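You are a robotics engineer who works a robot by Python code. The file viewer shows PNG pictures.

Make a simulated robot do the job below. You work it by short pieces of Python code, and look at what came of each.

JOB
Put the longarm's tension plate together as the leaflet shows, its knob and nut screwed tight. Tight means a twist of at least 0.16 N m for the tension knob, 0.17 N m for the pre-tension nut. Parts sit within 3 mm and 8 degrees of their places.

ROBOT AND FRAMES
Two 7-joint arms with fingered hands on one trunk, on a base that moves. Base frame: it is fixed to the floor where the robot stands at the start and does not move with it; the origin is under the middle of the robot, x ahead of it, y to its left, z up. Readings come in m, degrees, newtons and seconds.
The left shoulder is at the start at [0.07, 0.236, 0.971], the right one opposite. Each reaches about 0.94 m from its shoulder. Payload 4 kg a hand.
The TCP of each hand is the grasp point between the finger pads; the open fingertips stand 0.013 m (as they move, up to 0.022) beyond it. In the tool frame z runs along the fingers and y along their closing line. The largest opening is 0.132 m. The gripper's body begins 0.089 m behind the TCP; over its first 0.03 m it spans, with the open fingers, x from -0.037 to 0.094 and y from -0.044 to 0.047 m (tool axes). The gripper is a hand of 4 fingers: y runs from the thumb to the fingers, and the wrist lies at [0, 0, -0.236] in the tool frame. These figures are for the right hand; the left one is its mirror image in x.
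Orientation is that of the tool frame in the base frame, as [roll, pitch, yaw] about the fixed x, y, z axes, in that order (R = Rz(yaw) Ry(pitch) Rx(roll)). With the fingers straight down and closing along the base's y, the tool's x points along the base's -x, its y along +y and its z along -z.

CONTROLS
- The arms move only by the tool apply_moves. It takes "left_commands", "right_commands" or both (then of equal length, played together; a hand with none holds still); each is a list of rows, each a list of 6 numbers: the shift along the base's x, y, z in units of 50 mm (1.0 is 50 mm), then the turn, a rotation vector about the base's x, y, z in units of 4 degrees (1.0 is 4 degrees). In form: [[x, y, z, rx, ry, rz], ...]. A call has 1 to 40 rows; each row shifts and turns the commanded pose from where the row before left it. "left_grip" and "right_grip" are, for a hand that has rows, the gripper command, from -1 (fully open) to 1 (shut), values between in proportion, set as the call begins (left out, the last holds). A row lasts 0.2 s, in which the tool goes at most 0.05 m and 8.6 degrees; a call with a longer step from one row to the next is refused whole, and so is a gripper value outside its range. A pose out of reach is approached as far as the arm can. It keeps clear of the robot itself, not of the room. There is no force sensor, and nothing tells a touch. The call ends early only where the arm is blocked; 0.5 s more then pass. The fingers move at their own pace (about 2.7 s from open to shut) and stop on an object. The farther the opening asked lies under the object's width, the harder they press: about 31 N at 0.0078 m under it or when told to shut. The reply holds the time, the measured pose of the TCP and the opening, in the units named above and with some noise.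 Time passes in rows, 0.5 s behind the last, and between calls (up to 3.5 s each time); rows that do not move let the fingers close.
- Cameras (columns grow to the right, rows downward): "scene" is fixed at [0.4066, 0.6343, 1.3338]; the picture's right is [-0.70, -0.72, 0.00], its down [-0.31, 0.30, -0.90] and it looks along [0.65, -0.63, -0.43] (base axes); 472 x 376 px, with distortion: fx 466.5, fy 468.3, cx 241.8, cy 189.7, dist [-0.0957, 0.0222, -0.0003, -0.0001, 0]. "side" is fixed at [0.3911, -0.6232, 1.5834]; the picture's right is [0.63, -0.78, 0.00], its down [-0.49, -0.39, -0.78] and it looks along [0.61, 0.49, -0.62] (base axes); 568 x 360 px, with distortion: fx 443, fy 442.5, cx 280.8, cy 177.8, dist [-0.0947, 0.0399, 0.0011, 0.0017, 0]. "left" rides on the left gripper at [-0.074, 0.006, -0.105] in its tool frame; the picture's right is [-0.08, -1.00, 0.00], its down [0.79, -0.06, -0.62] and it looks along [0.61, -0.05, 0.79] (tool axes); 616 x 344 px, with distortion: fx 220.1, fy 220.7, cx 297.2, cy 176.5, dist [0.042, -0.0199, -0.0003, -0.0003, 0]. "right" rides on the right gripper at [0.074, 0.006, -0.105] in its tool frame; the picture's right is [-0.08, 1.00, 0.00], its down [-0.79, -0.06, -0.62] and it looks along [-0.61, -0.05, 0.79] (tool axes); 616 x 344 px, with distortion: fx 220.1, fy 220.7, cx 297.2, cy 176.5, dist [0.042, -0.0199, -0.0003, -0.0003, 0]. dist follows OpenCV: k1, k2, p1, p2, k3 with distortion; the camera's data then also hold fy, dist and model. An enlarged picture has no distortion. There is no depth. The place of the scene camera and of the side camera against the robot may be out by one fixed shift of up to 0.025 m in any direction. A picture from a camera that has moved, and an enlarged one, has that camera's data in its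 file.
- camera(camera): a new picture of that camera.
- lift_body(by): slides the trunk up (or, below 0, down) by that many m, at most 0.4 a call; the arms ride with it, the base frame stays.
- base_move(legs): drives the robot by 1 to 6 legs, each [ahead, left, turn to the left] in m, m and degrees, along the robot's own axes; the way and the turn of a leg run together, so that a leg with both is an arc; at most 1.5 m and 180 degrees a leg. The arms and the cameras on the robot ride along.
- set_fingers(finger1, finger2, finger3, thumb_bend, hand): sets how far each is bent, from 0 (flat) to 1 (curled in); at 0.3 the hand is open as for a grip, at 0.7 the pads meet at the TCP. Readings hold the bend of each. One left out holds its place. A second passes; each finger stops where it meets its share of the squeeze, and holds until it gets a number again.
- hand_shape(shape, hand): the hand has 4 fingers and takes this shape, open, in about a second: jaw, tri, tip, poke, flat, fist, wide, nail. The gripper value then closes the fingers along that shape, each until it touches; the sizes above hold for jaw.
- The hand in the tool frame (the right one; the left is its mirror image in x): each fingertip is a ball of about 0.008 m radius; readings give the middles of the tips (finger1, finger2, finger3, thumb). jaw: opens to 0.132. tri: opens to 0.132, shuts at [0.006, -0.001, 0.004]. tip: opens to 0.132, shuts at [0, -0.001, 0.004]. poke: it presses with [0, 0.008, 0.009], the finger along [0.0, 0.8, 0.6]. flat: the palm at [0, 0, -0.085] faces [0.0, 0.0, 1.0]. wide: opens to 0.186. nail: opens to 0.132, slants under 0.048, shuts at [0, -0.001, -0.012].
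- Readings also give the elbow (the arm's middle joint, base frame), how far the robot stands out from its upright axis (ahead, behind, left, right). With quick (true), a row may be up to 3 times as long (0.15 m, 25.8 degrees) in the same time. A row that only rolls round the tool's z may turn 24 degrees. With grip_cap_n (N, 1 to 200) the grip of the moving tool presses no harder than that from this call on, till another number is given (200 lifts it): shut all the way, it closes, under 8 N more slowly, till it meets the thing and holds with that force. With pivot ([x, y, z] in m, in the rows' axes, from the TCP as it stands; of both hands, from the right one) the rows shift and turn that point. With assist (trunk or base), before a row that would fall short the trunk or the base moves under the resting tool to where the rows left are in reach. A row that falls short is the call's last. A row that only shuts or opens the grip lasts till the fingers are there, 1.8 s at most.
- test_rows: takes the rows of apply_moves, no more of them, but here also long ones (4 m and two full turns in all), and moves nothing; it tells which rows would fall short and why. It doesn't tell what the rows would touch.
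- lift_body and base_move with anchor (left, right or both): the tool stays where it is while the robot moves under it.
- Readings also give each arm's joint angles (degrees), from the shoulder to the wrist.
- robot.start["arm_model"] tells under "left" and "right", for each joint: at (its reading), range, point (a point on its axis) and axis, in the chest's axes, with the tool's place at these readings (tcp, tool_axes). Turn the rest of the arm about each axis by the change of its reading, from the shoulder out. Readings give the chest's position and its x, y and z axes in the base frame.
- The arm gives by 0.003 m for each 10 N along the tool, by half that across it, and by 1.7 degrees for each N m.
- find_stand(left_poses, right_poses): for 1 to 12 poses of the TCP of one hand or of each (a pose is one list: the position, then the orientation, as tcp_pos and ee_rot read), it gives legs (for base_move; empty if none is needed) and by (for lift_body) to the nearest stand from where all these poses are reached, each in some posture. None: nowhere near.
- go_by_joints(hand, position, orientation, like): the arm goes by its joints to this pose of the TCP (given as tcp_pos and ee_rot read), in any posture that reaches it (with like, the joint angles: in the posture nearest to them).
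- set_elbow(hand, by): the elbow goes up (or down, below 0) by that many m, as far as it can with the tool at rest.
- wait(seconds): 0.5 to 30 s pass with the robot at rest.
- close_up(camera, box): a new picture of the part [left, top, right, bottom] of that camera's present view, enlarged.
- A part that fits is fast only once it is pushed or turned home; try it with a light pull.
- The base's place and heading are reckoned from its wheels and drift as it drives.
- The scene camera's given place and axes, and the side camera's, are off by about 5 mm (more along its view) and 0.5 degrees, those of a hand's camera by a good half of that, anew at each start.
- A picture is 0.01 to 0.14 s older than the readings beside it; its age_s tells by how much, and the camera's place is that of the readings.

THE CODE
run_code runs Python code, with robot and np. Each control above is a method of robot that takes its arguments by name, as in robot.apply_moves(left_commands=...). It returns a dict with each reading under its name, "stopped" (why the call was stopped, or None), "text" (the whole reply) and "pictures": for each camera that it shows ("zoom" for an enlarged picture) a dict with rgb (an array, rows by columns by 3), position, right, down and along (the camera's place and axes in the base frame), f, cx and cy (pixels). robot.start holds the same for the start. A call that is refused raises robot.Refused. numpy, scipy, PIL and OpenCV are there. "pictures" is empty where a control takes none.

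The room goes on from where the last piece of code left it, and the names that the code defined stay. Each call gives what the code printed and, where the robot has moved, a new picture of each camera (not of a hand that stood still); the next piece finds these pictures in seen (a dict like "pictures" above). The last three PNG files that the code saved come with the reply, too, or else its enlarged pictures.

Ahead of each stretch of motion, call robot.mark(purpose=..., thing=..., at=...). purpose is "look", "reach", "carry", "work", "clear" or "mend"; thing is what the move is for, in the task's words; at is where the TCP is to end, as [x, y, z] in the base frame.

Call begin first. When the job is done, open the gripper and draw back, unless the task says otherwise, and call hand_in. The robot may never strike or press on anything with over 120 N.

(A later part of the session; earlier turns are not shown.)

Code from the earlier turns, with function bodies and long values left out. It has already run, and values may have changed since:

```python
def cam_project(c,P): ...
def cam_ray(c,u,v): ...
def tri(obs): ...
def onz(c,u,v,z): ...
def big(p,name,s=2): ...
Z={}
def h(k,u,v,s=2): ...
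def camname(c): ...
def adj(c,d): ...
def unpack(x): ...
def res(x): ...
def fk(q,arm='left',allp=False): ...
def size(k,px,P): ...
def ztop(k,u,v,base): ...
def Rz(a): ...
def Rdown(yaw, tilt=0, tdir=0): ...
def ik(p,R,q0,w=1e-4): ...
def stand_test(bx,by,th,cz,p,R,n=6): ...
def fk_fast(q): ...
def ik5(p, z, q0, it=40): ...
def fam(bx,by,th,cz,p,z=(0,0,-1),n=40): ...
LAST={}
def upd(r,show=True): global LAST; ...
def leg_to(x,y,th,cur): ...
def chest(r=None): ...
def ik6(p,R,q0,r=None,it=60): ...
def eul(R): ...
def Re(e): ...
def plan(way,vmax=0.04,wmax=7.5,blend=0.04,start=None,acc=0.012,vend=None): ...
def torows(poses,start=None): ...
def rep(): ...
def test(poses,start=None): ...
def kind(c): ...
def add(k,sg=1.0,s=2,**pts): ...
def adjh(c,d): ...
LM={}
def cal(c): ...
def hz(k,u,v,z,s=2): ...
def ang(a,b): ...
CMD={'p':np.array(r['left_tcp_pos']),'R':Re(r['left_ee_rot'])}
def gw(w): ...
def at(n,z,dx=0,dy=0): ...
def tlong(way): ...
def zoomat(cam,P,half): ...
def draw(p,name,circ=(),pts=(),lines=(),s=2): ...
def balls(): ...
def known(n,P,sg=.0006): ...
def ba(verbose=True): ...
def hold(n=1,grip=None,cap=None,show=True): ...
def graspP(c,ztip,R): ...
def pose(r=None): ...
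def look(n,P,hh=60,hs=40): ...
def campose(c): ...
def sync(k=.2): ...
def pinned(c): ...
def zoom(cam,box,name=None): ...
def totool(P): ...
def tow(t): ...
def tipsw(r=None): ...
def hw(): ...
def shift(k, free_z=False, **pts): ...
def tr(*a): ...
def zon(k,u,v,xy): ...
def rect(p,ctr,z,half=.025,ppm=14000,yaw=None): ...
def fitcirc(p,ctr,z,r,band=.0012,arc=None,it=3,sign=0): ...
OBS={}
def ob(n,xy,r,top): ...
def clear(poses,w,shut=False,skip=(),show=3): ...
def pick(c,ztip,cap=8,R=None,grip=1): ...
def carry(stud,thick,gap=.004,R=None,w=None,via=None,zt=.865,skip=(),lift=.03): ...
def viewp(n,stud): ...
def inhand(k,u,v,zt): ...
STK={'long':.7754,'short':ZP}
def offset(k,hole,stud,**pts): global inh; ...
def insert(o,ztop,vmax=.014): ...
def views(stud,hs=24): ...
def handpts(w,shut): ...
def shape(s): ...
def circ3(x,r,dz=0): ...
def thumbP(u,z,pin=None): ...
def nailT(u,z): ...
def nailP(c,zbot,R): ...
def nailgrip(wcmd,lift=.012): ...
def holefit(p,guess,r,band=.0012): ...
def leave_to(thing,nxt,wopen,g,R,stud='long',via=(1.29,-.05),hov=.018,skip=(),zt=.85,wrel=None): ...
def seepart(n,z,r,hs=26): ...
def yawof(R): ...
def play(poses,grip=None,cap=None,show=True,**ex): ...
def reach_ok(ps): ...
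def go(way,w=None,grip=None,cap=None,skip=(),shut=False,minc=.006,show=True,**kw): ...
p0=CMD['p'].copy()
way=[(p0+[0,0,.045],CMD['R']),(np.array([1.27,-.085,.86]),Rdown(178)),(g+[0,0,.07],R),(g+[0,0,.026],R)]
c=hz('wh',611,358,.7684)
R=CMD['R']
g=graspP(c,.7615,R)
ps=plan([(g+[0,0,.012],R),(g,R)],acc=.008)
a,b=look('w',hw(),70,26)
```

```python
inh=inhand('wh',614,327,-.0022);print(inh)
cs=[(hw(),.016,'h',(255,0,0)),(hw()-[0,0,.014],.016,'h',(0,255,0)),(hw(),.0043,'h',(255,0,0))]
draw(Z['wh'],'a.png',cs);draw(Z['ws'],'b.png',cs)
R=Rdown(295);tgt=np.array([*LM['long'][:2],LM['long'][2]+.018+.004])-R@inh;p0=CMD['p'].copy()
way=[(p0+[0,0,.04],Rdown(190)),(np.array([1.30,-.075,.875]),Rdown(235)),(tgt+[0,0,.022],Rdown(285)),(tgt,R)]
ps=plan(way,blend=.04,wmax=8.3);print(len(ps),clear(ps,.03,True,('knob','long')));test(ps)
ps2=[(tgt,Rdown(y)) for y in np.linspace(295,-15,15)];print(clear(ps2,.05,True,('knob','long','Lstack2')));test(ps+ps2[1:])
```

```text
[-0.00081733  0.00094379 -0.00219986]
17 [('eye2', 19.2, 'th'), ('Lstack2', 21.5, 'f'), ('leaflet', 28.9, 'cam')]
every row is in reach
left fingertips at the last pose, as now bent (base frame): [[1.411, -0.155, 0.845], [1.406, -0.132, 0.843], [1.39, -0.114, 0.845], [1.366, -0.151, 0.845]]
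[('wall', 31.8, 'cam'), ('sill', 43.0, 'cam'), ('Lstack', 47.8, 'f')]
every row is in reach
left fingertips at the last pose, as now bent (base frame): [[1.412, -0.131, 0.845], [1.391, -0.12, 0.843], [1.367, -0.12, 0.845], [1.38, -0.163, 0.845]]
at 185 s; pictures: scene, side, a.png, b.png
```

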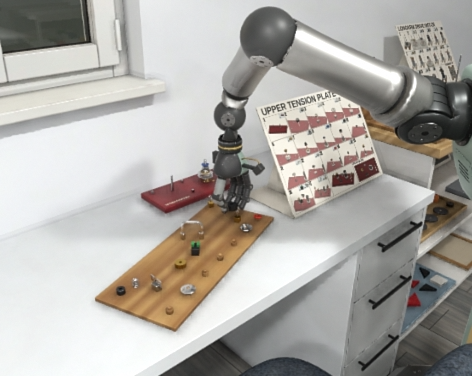

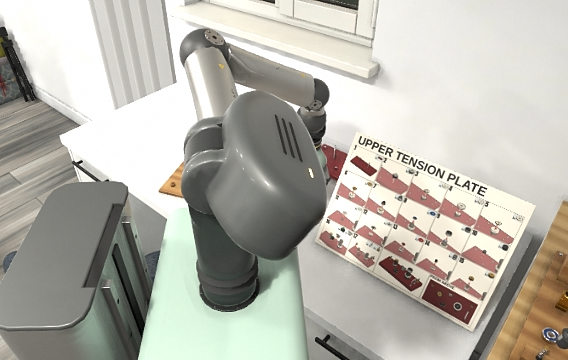

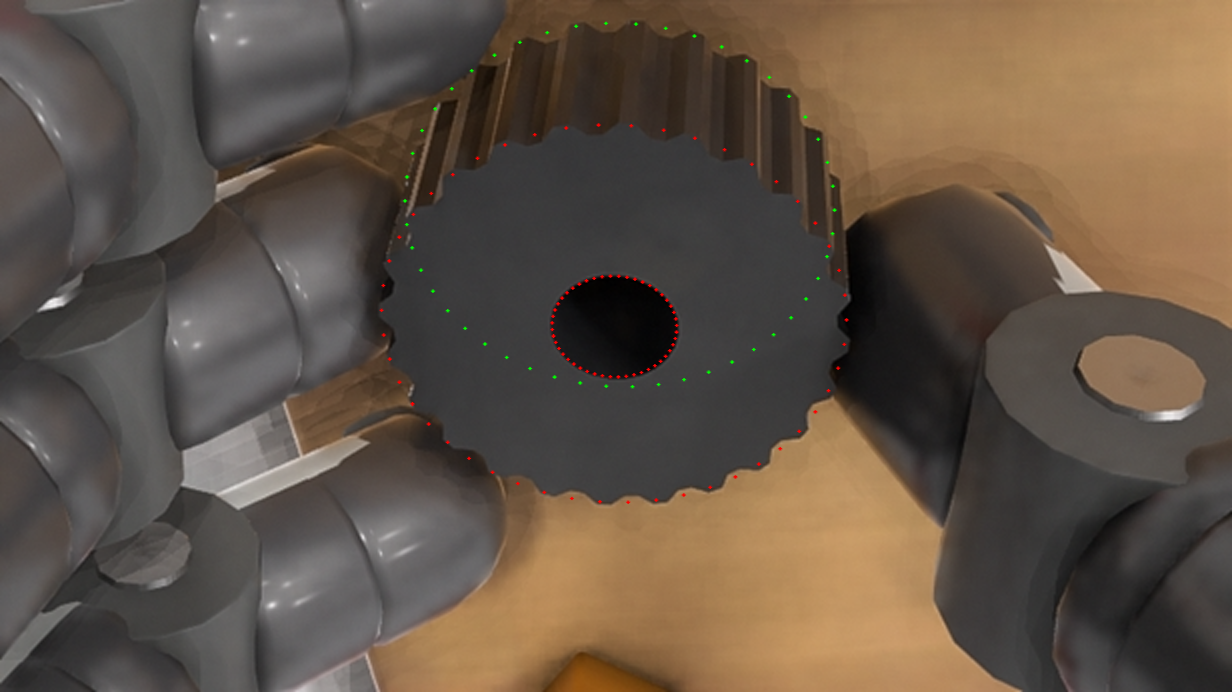

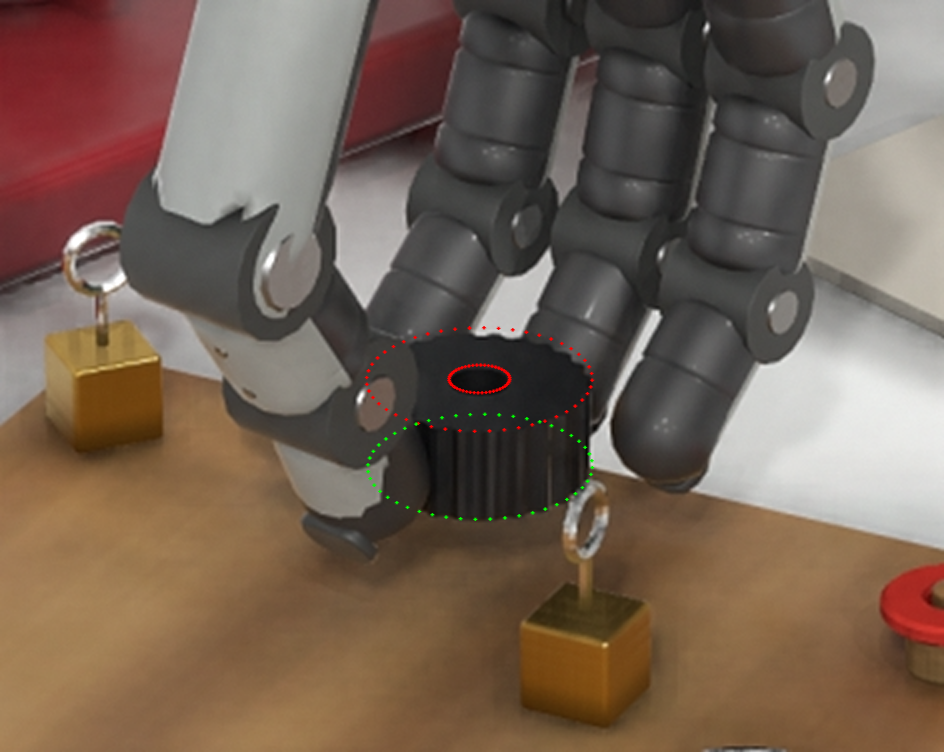

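```python
del OBS['knob']
play(ps);sync()
print([l for l in LAST['text'].split('\n') if 'allow a turn' in l])
Z['xh']=zoom('left',[150,20,470,199]);draw(Z['xh'],'a.png',[(hw(),.0043,'h',(255,0,0))],pts=[LM[k] for k in ('q1','q2','pR','pM','pF','pL','short')],lines=[(LM['long'],LM['longB'])])
Z['xs']=zoomat('scene',hw()-[0,0,.015],24);draw(Z['xs'],'b.png',[(hw(),.0043,'h',(255,0,0)),(hw()-[0,0,.014],.016,'h',(0,255,0))],lines=[(LM['long']+[0,0,.03],LM['longB'])])
```

```text
t 189.4 tcp [ 1.3849 -0.1415  0.8476] err mm [-0.9  1.2 -1.5] rot err [ 0.  -0.   0.3] w 0.0235 q [-22.0, 116.0, -6.0, 68.0, -72.0, 33.0, 150.0] elbow [ 1.1  -0.08  1.21] chest z 1.08
  tips [[-0.0221, 0.0185, 0.0051], [-0.0002, 0.0233, 0.006], [0.0237, 0.0175, 0.0039], [0.0008, -0.0218, 0.0042]]
["left joints allow a turn about the tool's z of: [360.0, -30.0]"]
at 189 s; pictures: scene, left, side, a.png, b.png
```

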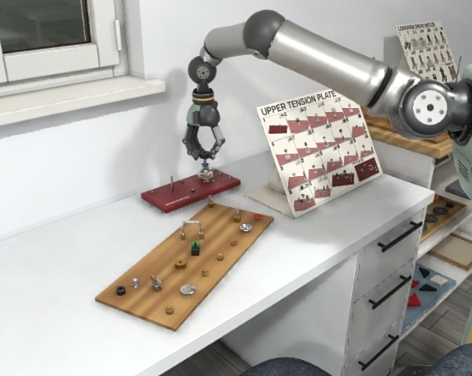

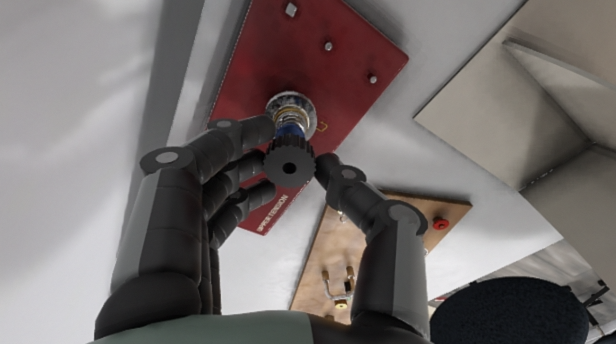

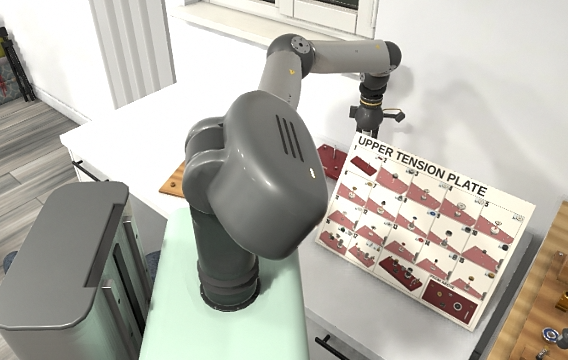

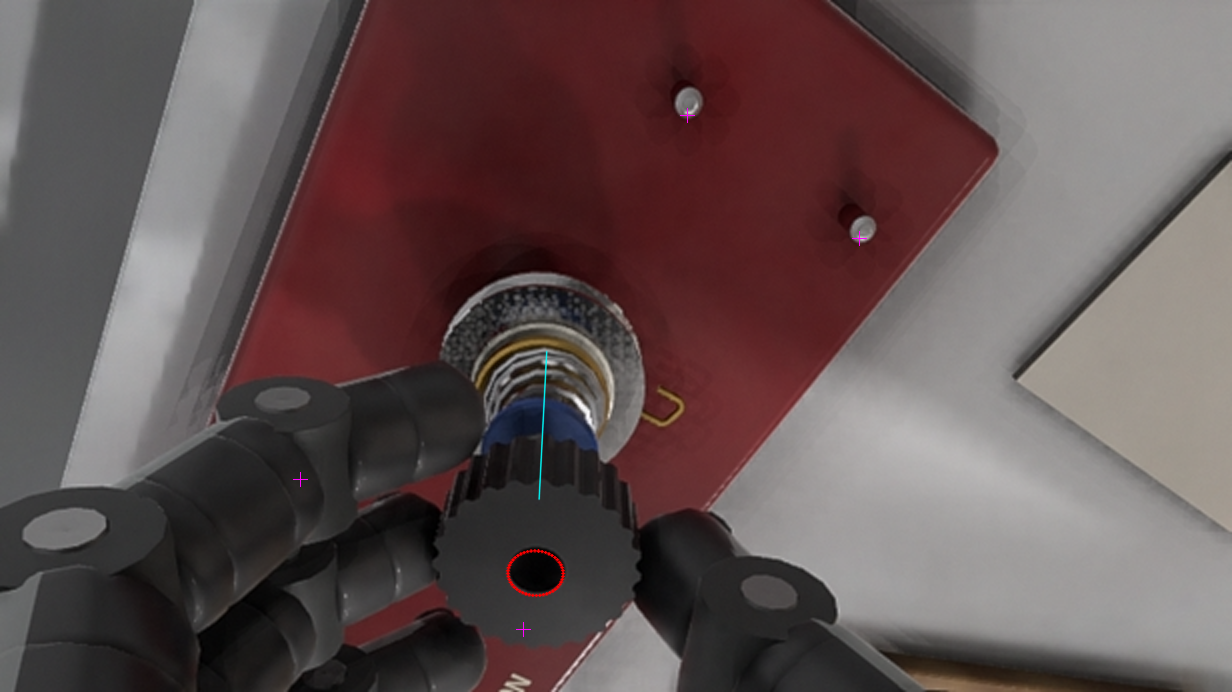

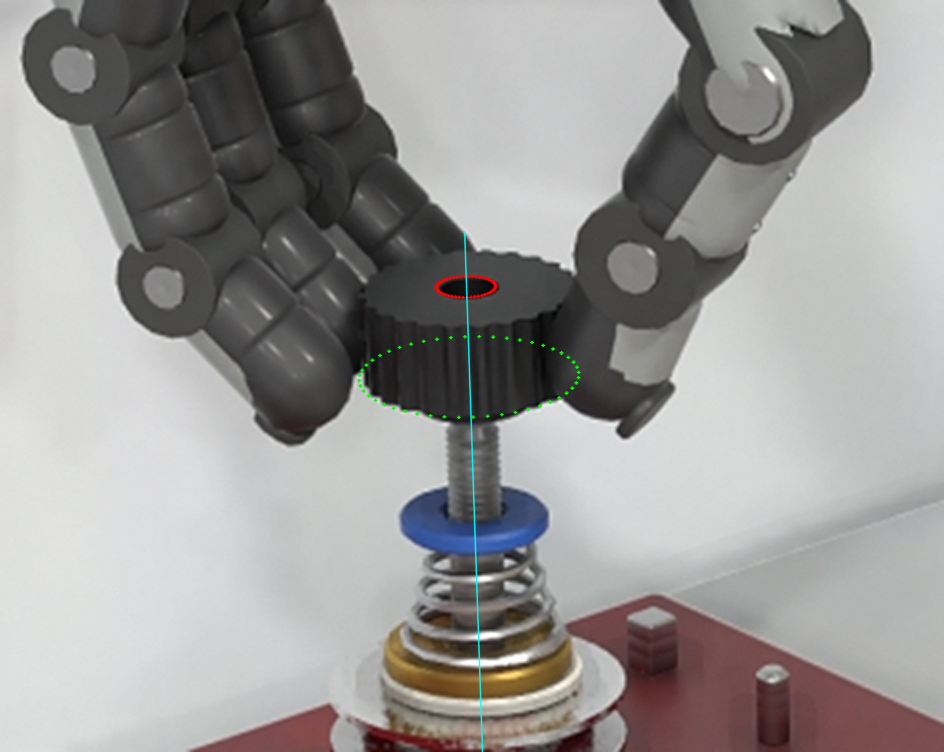

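```python
Z['x2']=zoom('left',[225,0,405,200]);print(Z['x2']['rgb'].shape)
cs=[(at('long',.8148),.011,'h',(255,0,0)),(at('long',.7954),.0135,'h',(0,255,0)),(at('long',.7885),.0205,'h',(255,255,0)),(hw(),.0043,'h',(255,0,0))]
draw(Z['x2'],'a.png',cs,pts=[LM[k] for k in ('q1','q2','pR')],s=3)
Z['x3']=zoom('left',[240,80,344,138]);draw(Z['x3'],'b.png',cs)
draw(Z['xs'],'c.png',cs)
s=shift('xh',q1=(688,101),q2=(862,228))
```

```text
(346, 616, 3)
shift mm [ 1.08 -1.95  0.3 ] rms 0.79
at 189 s; pictures: a.png, b.png, c.png
```

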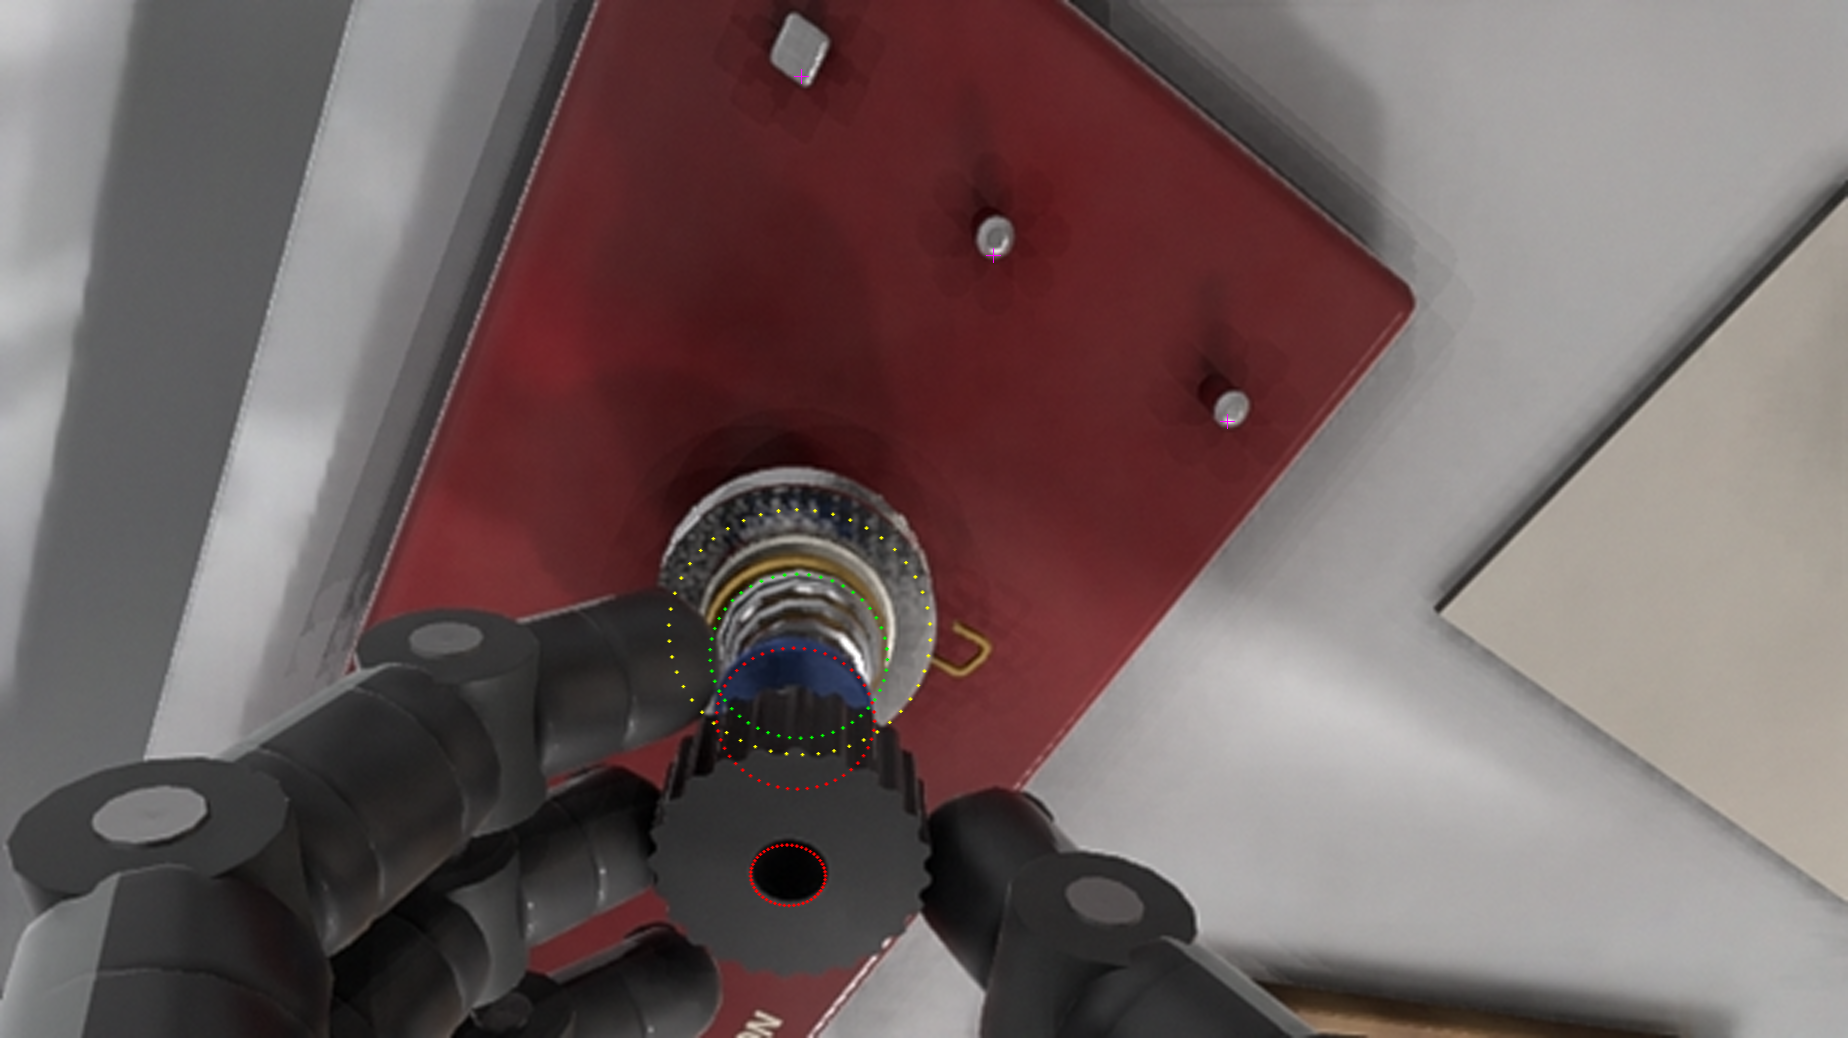

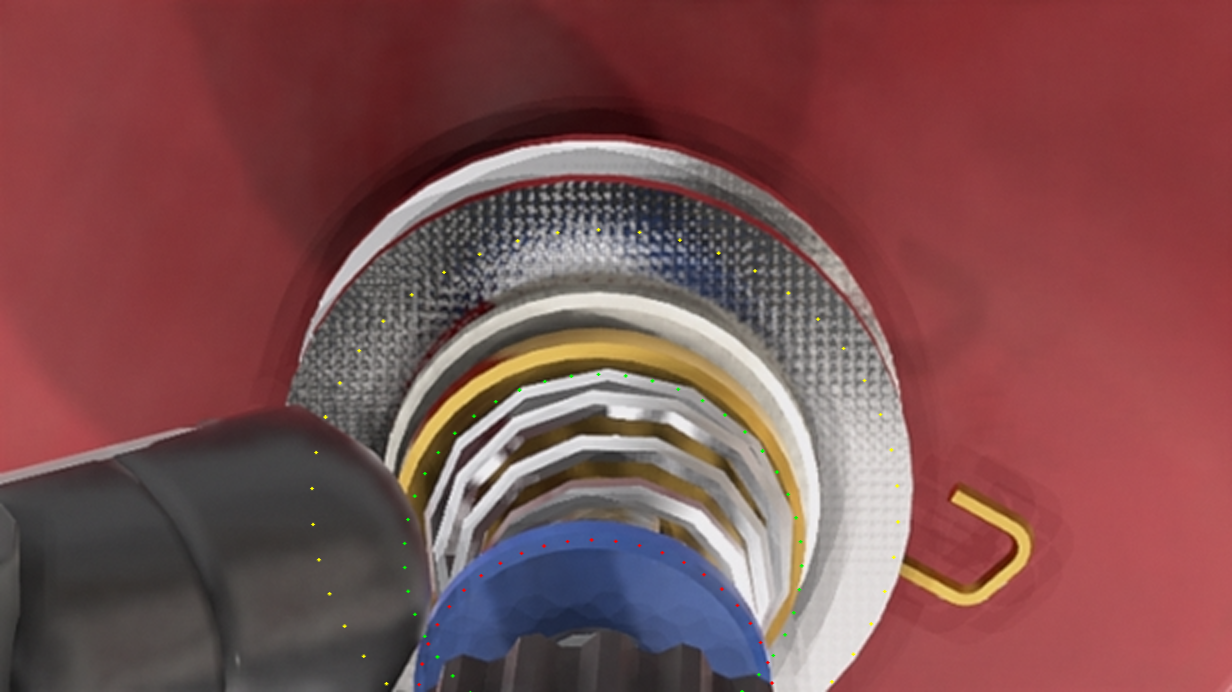

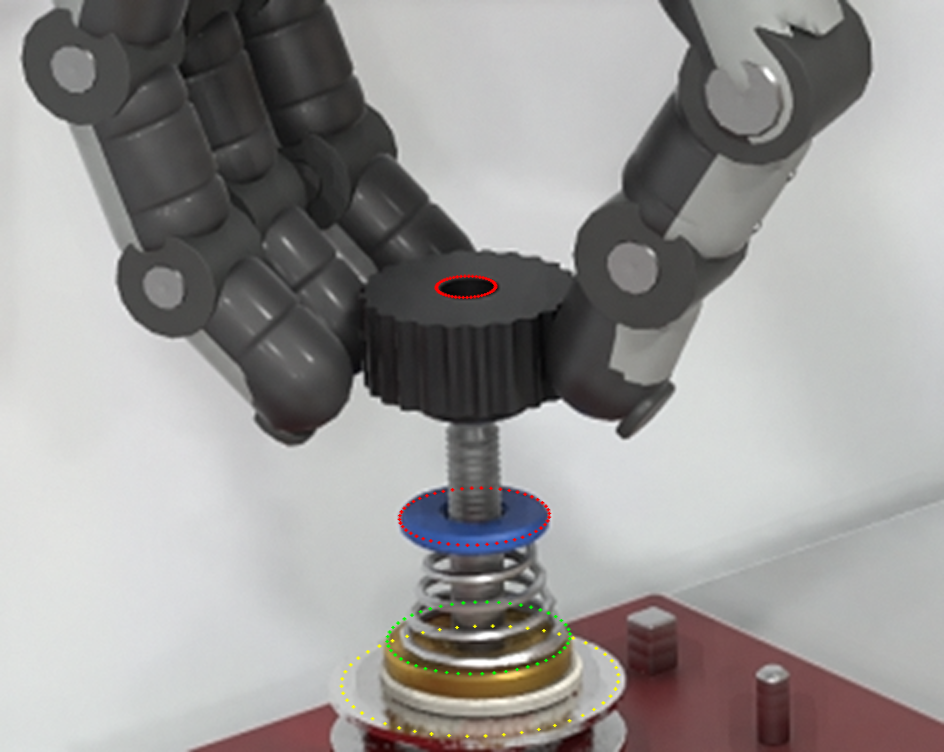

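```python
s=np.array([.0009,-.0011,.0006]);AX=LM['long']+s;o=hw()-AX;print(o)
insert(o,AX[2]+.018-.0025)
def kview(zt=None,r=.016,rh=.0043,th=.014,hs=22):
    Z['vh']=zoomat('left',hw()-[0,0,.01],70);cs=[(hw(),rh,'h',(255,0,0)),(hw()-[0,0,th],r,'h',(0,255,0))];draw(Z['vh'],'a.png',cs)
    Z['vs']=zoomat('scene',np.array([*AX[:2],AX[2]-.002]),hs);draw(Z['vs'],'b.png',cs)
kview();print(hw())
```

```text
[-0.00107091  0.00134435  0.02110184]
t 190.5 tcp [ 1.3849 -0.1435  0.8428] err mm [-1.8  0.3 -0.4] rot err [-0.  0. -0.] w 0.0236 q [-23.0, 116.0, -5.0, 67.0, -71.0, 33.0, 151.0] elbow [ 1.1  -0.08  1.21] chest z 1.08
  tips [[-0.0221, 0.0185, 0.0051], [-0.0002, 0.0233, 0.006], [0.0237, 0.0175, 0.0039], [0.0008, -0.0218, 0.0042]]
[ 1.38785625 -0.14416052  0.84539067]
at 190 s; pictures: scene, left, side, a.png, b.png
```

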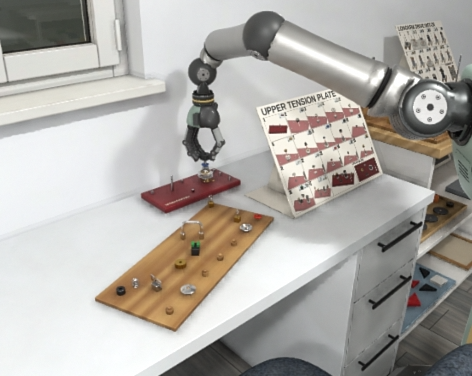

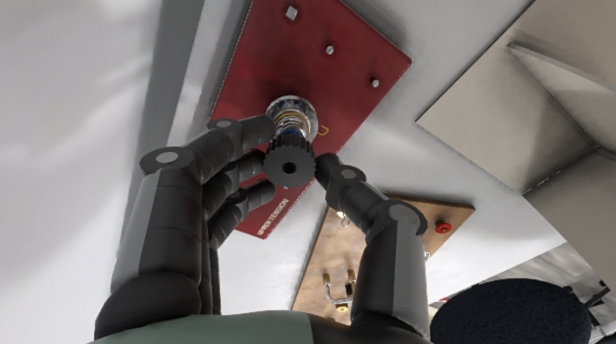

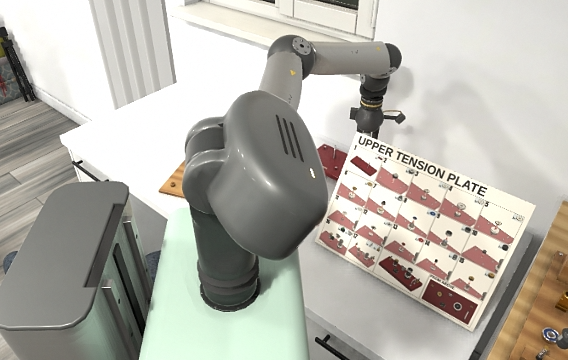

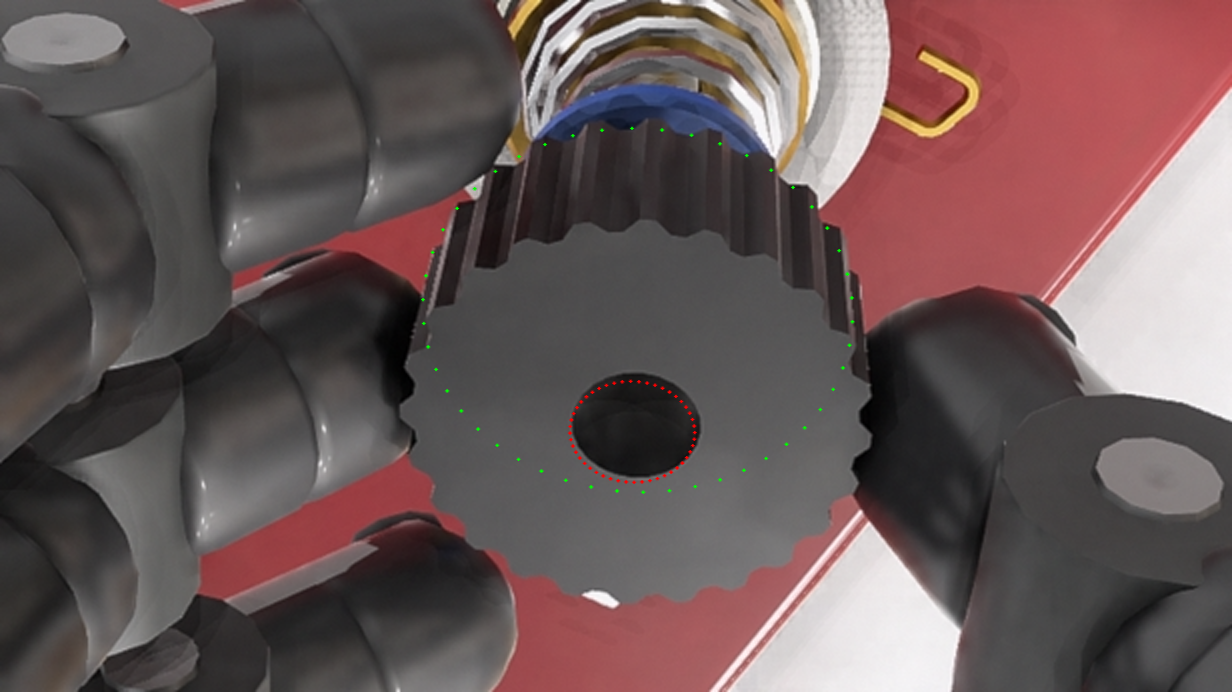

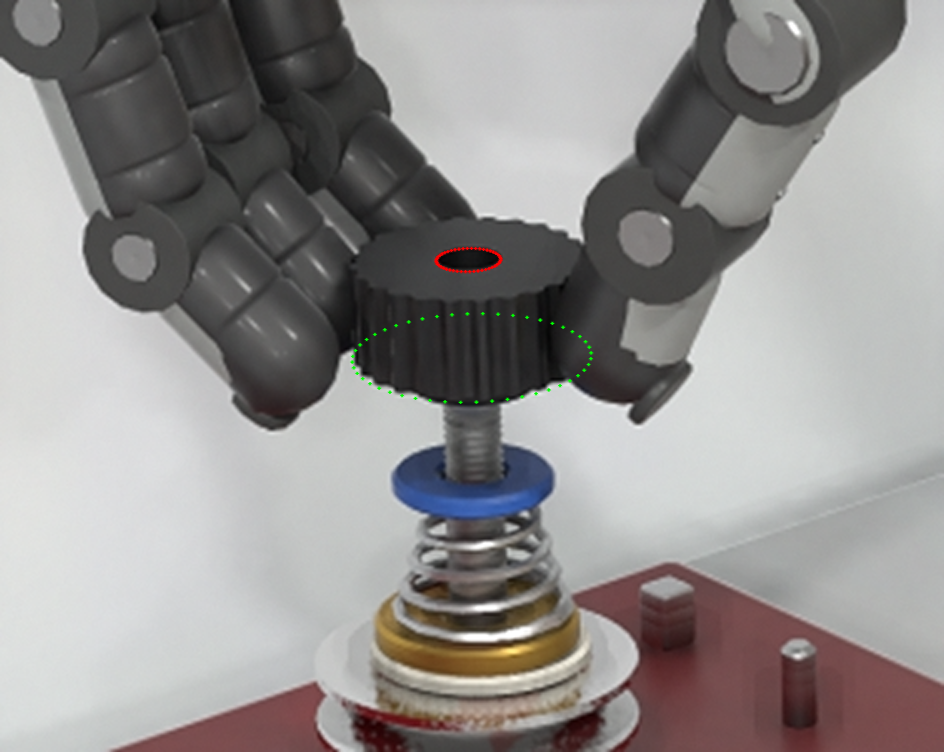

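```python
play(plan([(CMD['p']-[0,0,.003],CMD['R'])],acc=.0015,vmax=.002));kview();print(hw())
```

```text
t 191.6 tcp [ 1.3871 -0.1438  0.8396] err mm [ 0.4  0.  -0.6] rot err [-0.   0.   0.1] w 0.0221 q [-23.0, 116.0, -5.0, 67.0, -71.0, 33.0, 151.0] elbow [ 1.1  -0.08  1.2 ] chest z 1.08
  tips [[-0.0221, 0.0185, 0.0051], [-0.0002, 0.0233, 0.006], [0.0227, 0.0161, 0.0046], [0.0008, -0.0218, 0.0042]]
[ 1.38785625 -0.14416052  0.84239067]
at 192 s; pictures: scene, left, side, a.png, b.png
```

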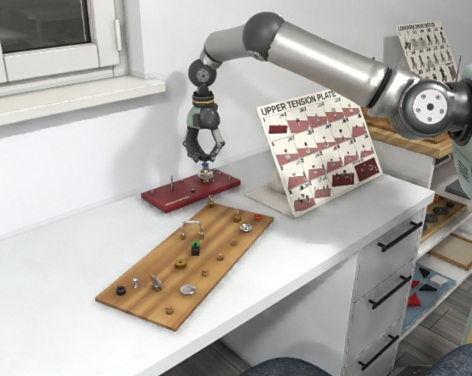

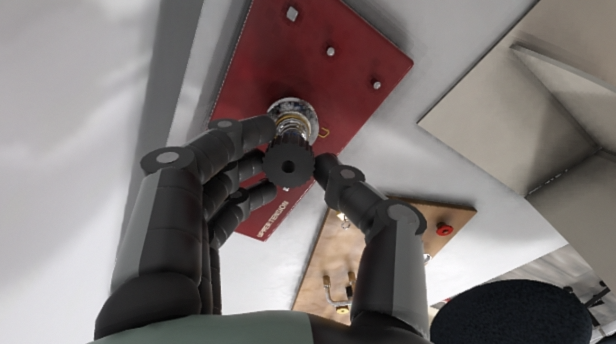

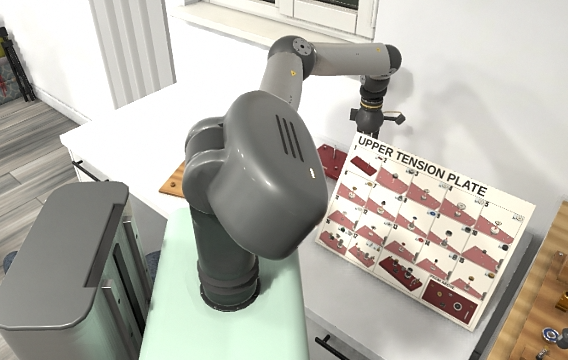

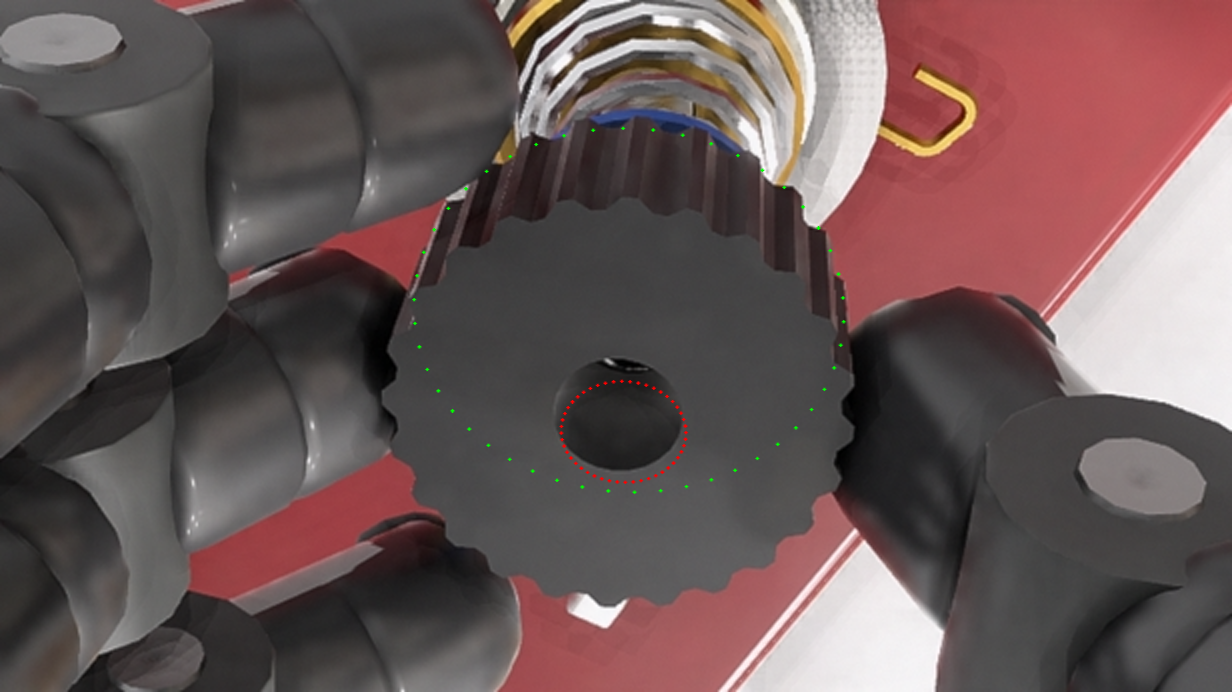

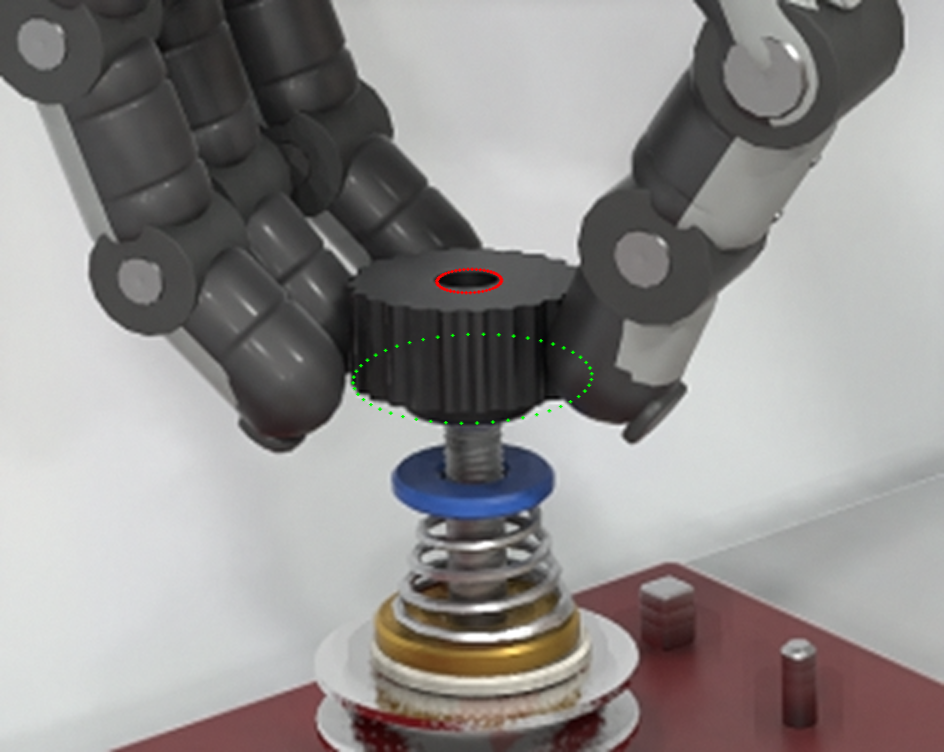

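```python
Z['y']=zoom('left',[238,130,342,188]);p=Z['y'];im=np.clip((p['rgb'].astype(float)/255)**.55*255,0,255).astype(np.uint8)
q=dict(p);q['rgb']=im
draw(q,'a.png',[(AX,.003,'h',(255,255,0)),(AX-[0,0,.001],.004,'h',(0,255,255)),(hw(),.0043,'h',(255,0,0))])
Z['ys']=zoomat('scene',AX,14);p=Z['ys'];q=dict(p);q['rgb']=np.clip((p['rgb'].astype(float)/255)**.55*255,0,255).astype(np.uint8);draw(q,'b.png',lines=[(LM['long']+[0,0,.03],LM['longB'])])
P=tr(('vh',619,414),('vs',468,280));print((P-AX)*1e3)
```

```text
[ 1.3888 -0.1449  0.8419] [0.15 0.15]
[ 0.92422605 -0.78687058 12.01438225]
at 192 s; pictures: a.png, b.png
```

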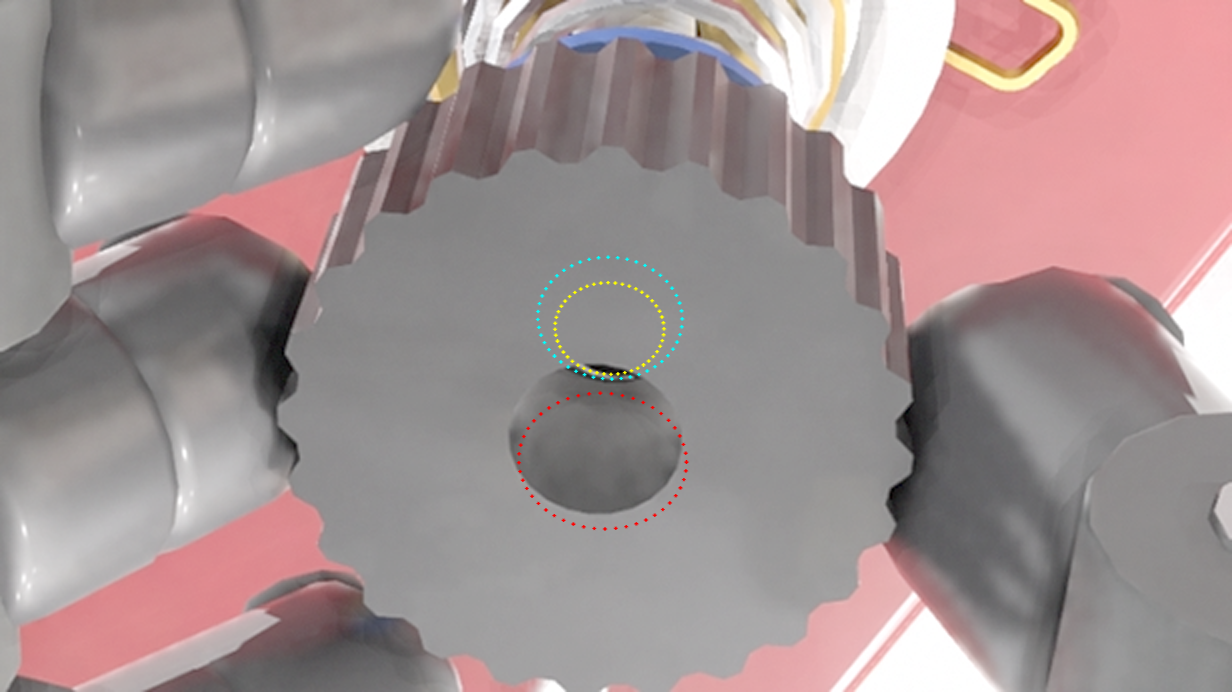

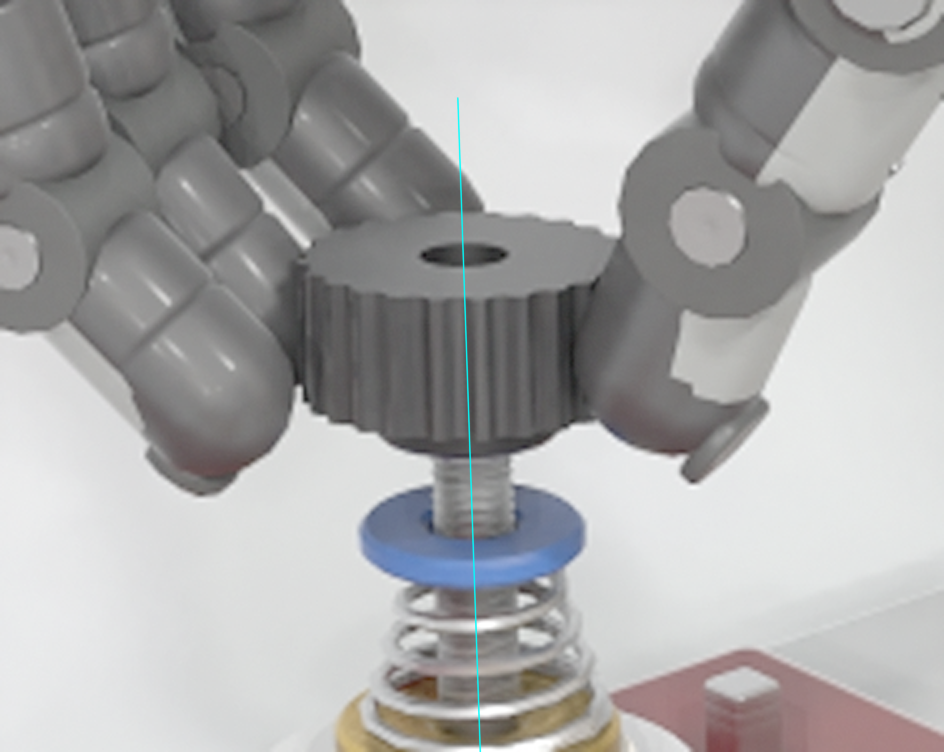

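```python
robot.mark(purpose='work',thing='tension knob',at=[1.387,-.143,.83])
play([(CMD['p']+[-.0006,.0005,0.0003],CMD['R'])]);kview();print(hw())
```

```text
t 192.3 tcp [ 1.3866 -0.1435  0.8401] err mm [ 0.5 -0.2 -0.4] rot err [-0.  0. -0.] w 0.0241 q [-23.0, 116.0, -5.0, 67.0, -71.0, 33.0, 151.0] elbow [ 1.1  -0.08  1.2 ] chest z 1.08
  tips [[-0.0232, 0.0179, 0.0038], [-0.0002, 0.0233, 0.006], [0.0227, 0.0161, 0.0046], [0.0006, -0.0215, 0.0029]]
[ 1.38725625 -0.14366052  0.84269067]
at 192 s; pictures: scene, side, a.png, b.png
```

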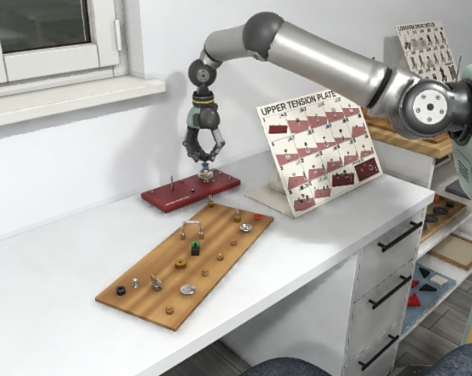

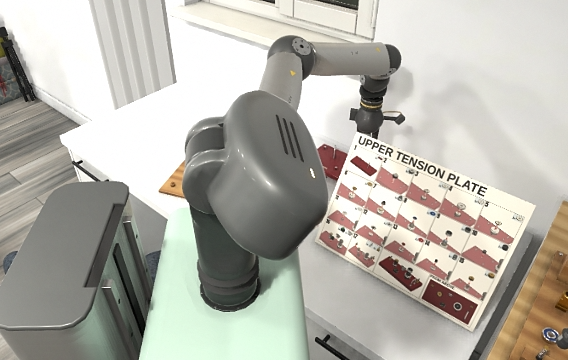

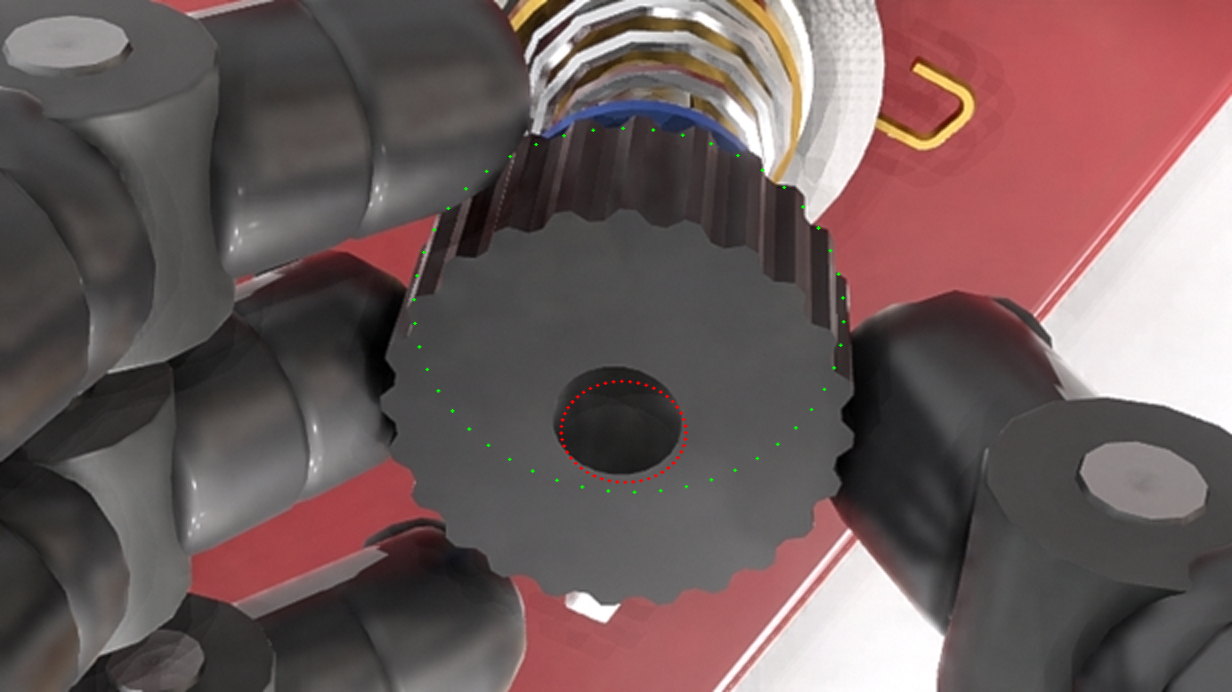

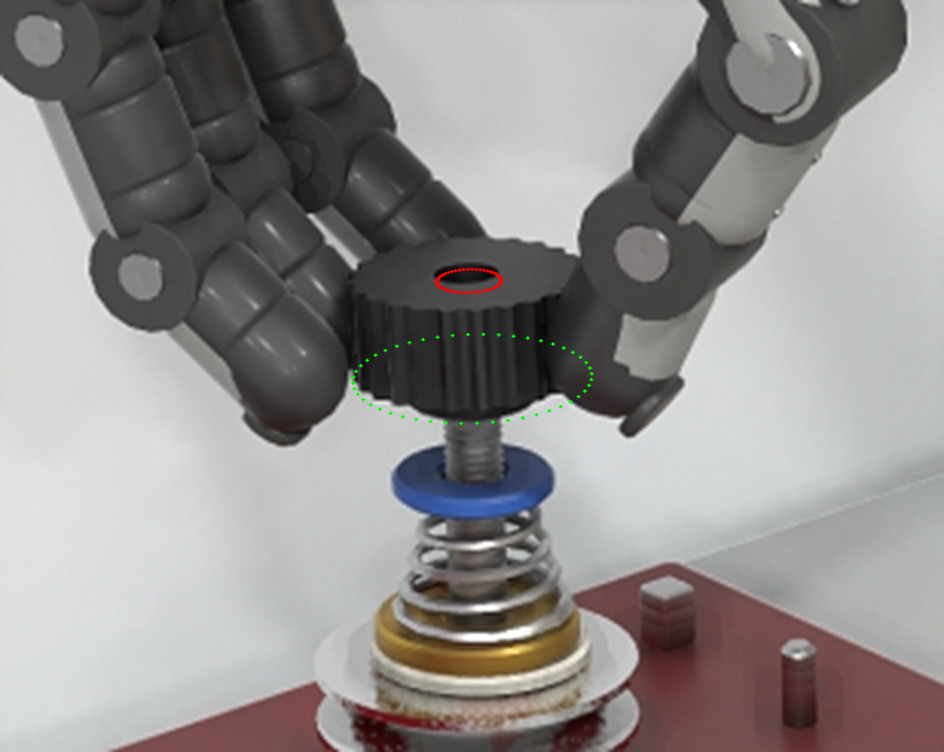

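```python
inh=np.array([-.0017,.0013,-.0025]);print(hw()-AX)
def screwposes(dyaw,dz,step=8.,ax=None,n=None):
    n=n or int(np.ceil(abs(dyaw)/step));p0,R0=CMD['p'].copy(),CMD['R'].copy();c0=p0+R0@inh;c1=c0.copy() if ax is None else np.array([ax[0],ax[1],c0[2]])
    out=[]
    for i in range(1,n+1):
        t=i/n;R=Rz(dyaw*t)@R0;c=c0+(c1-c0)*min(1,t*2)+[0,0,dz*t];out.append((c-R@inh,R))
    return out
play(screwposes(-40,-.003,ax=AX-[.0002,-.0002,0]));kview();print(hw())
```

```text
[ 0.0000962  -0.00014907  0.01310014]
t 193.8 tcp [ 1.3879 -0.1411  0.8374] err mm [ 1.1  0.9 -0.1] rot err [-0.1  0.2  0.2] w 0.0242 q [-23.0, 119.0, -12.0, 70.0, -63.0, 38.0, 115.0] elbow [ 1.1  -0.09  1.22] chest z 1.08
  tips [[-0.0232, 0.0179, 0.0038], [-0.0002, 0.0233, 0.006], [0.0227, 0.0161, 0.0046], [0.0006, -0.0215, 0.0029]]
[ 1.38765625 -0.14396052  0.83999081]
at 194 s; pictures: scene, left, side, a.png, b.png
```

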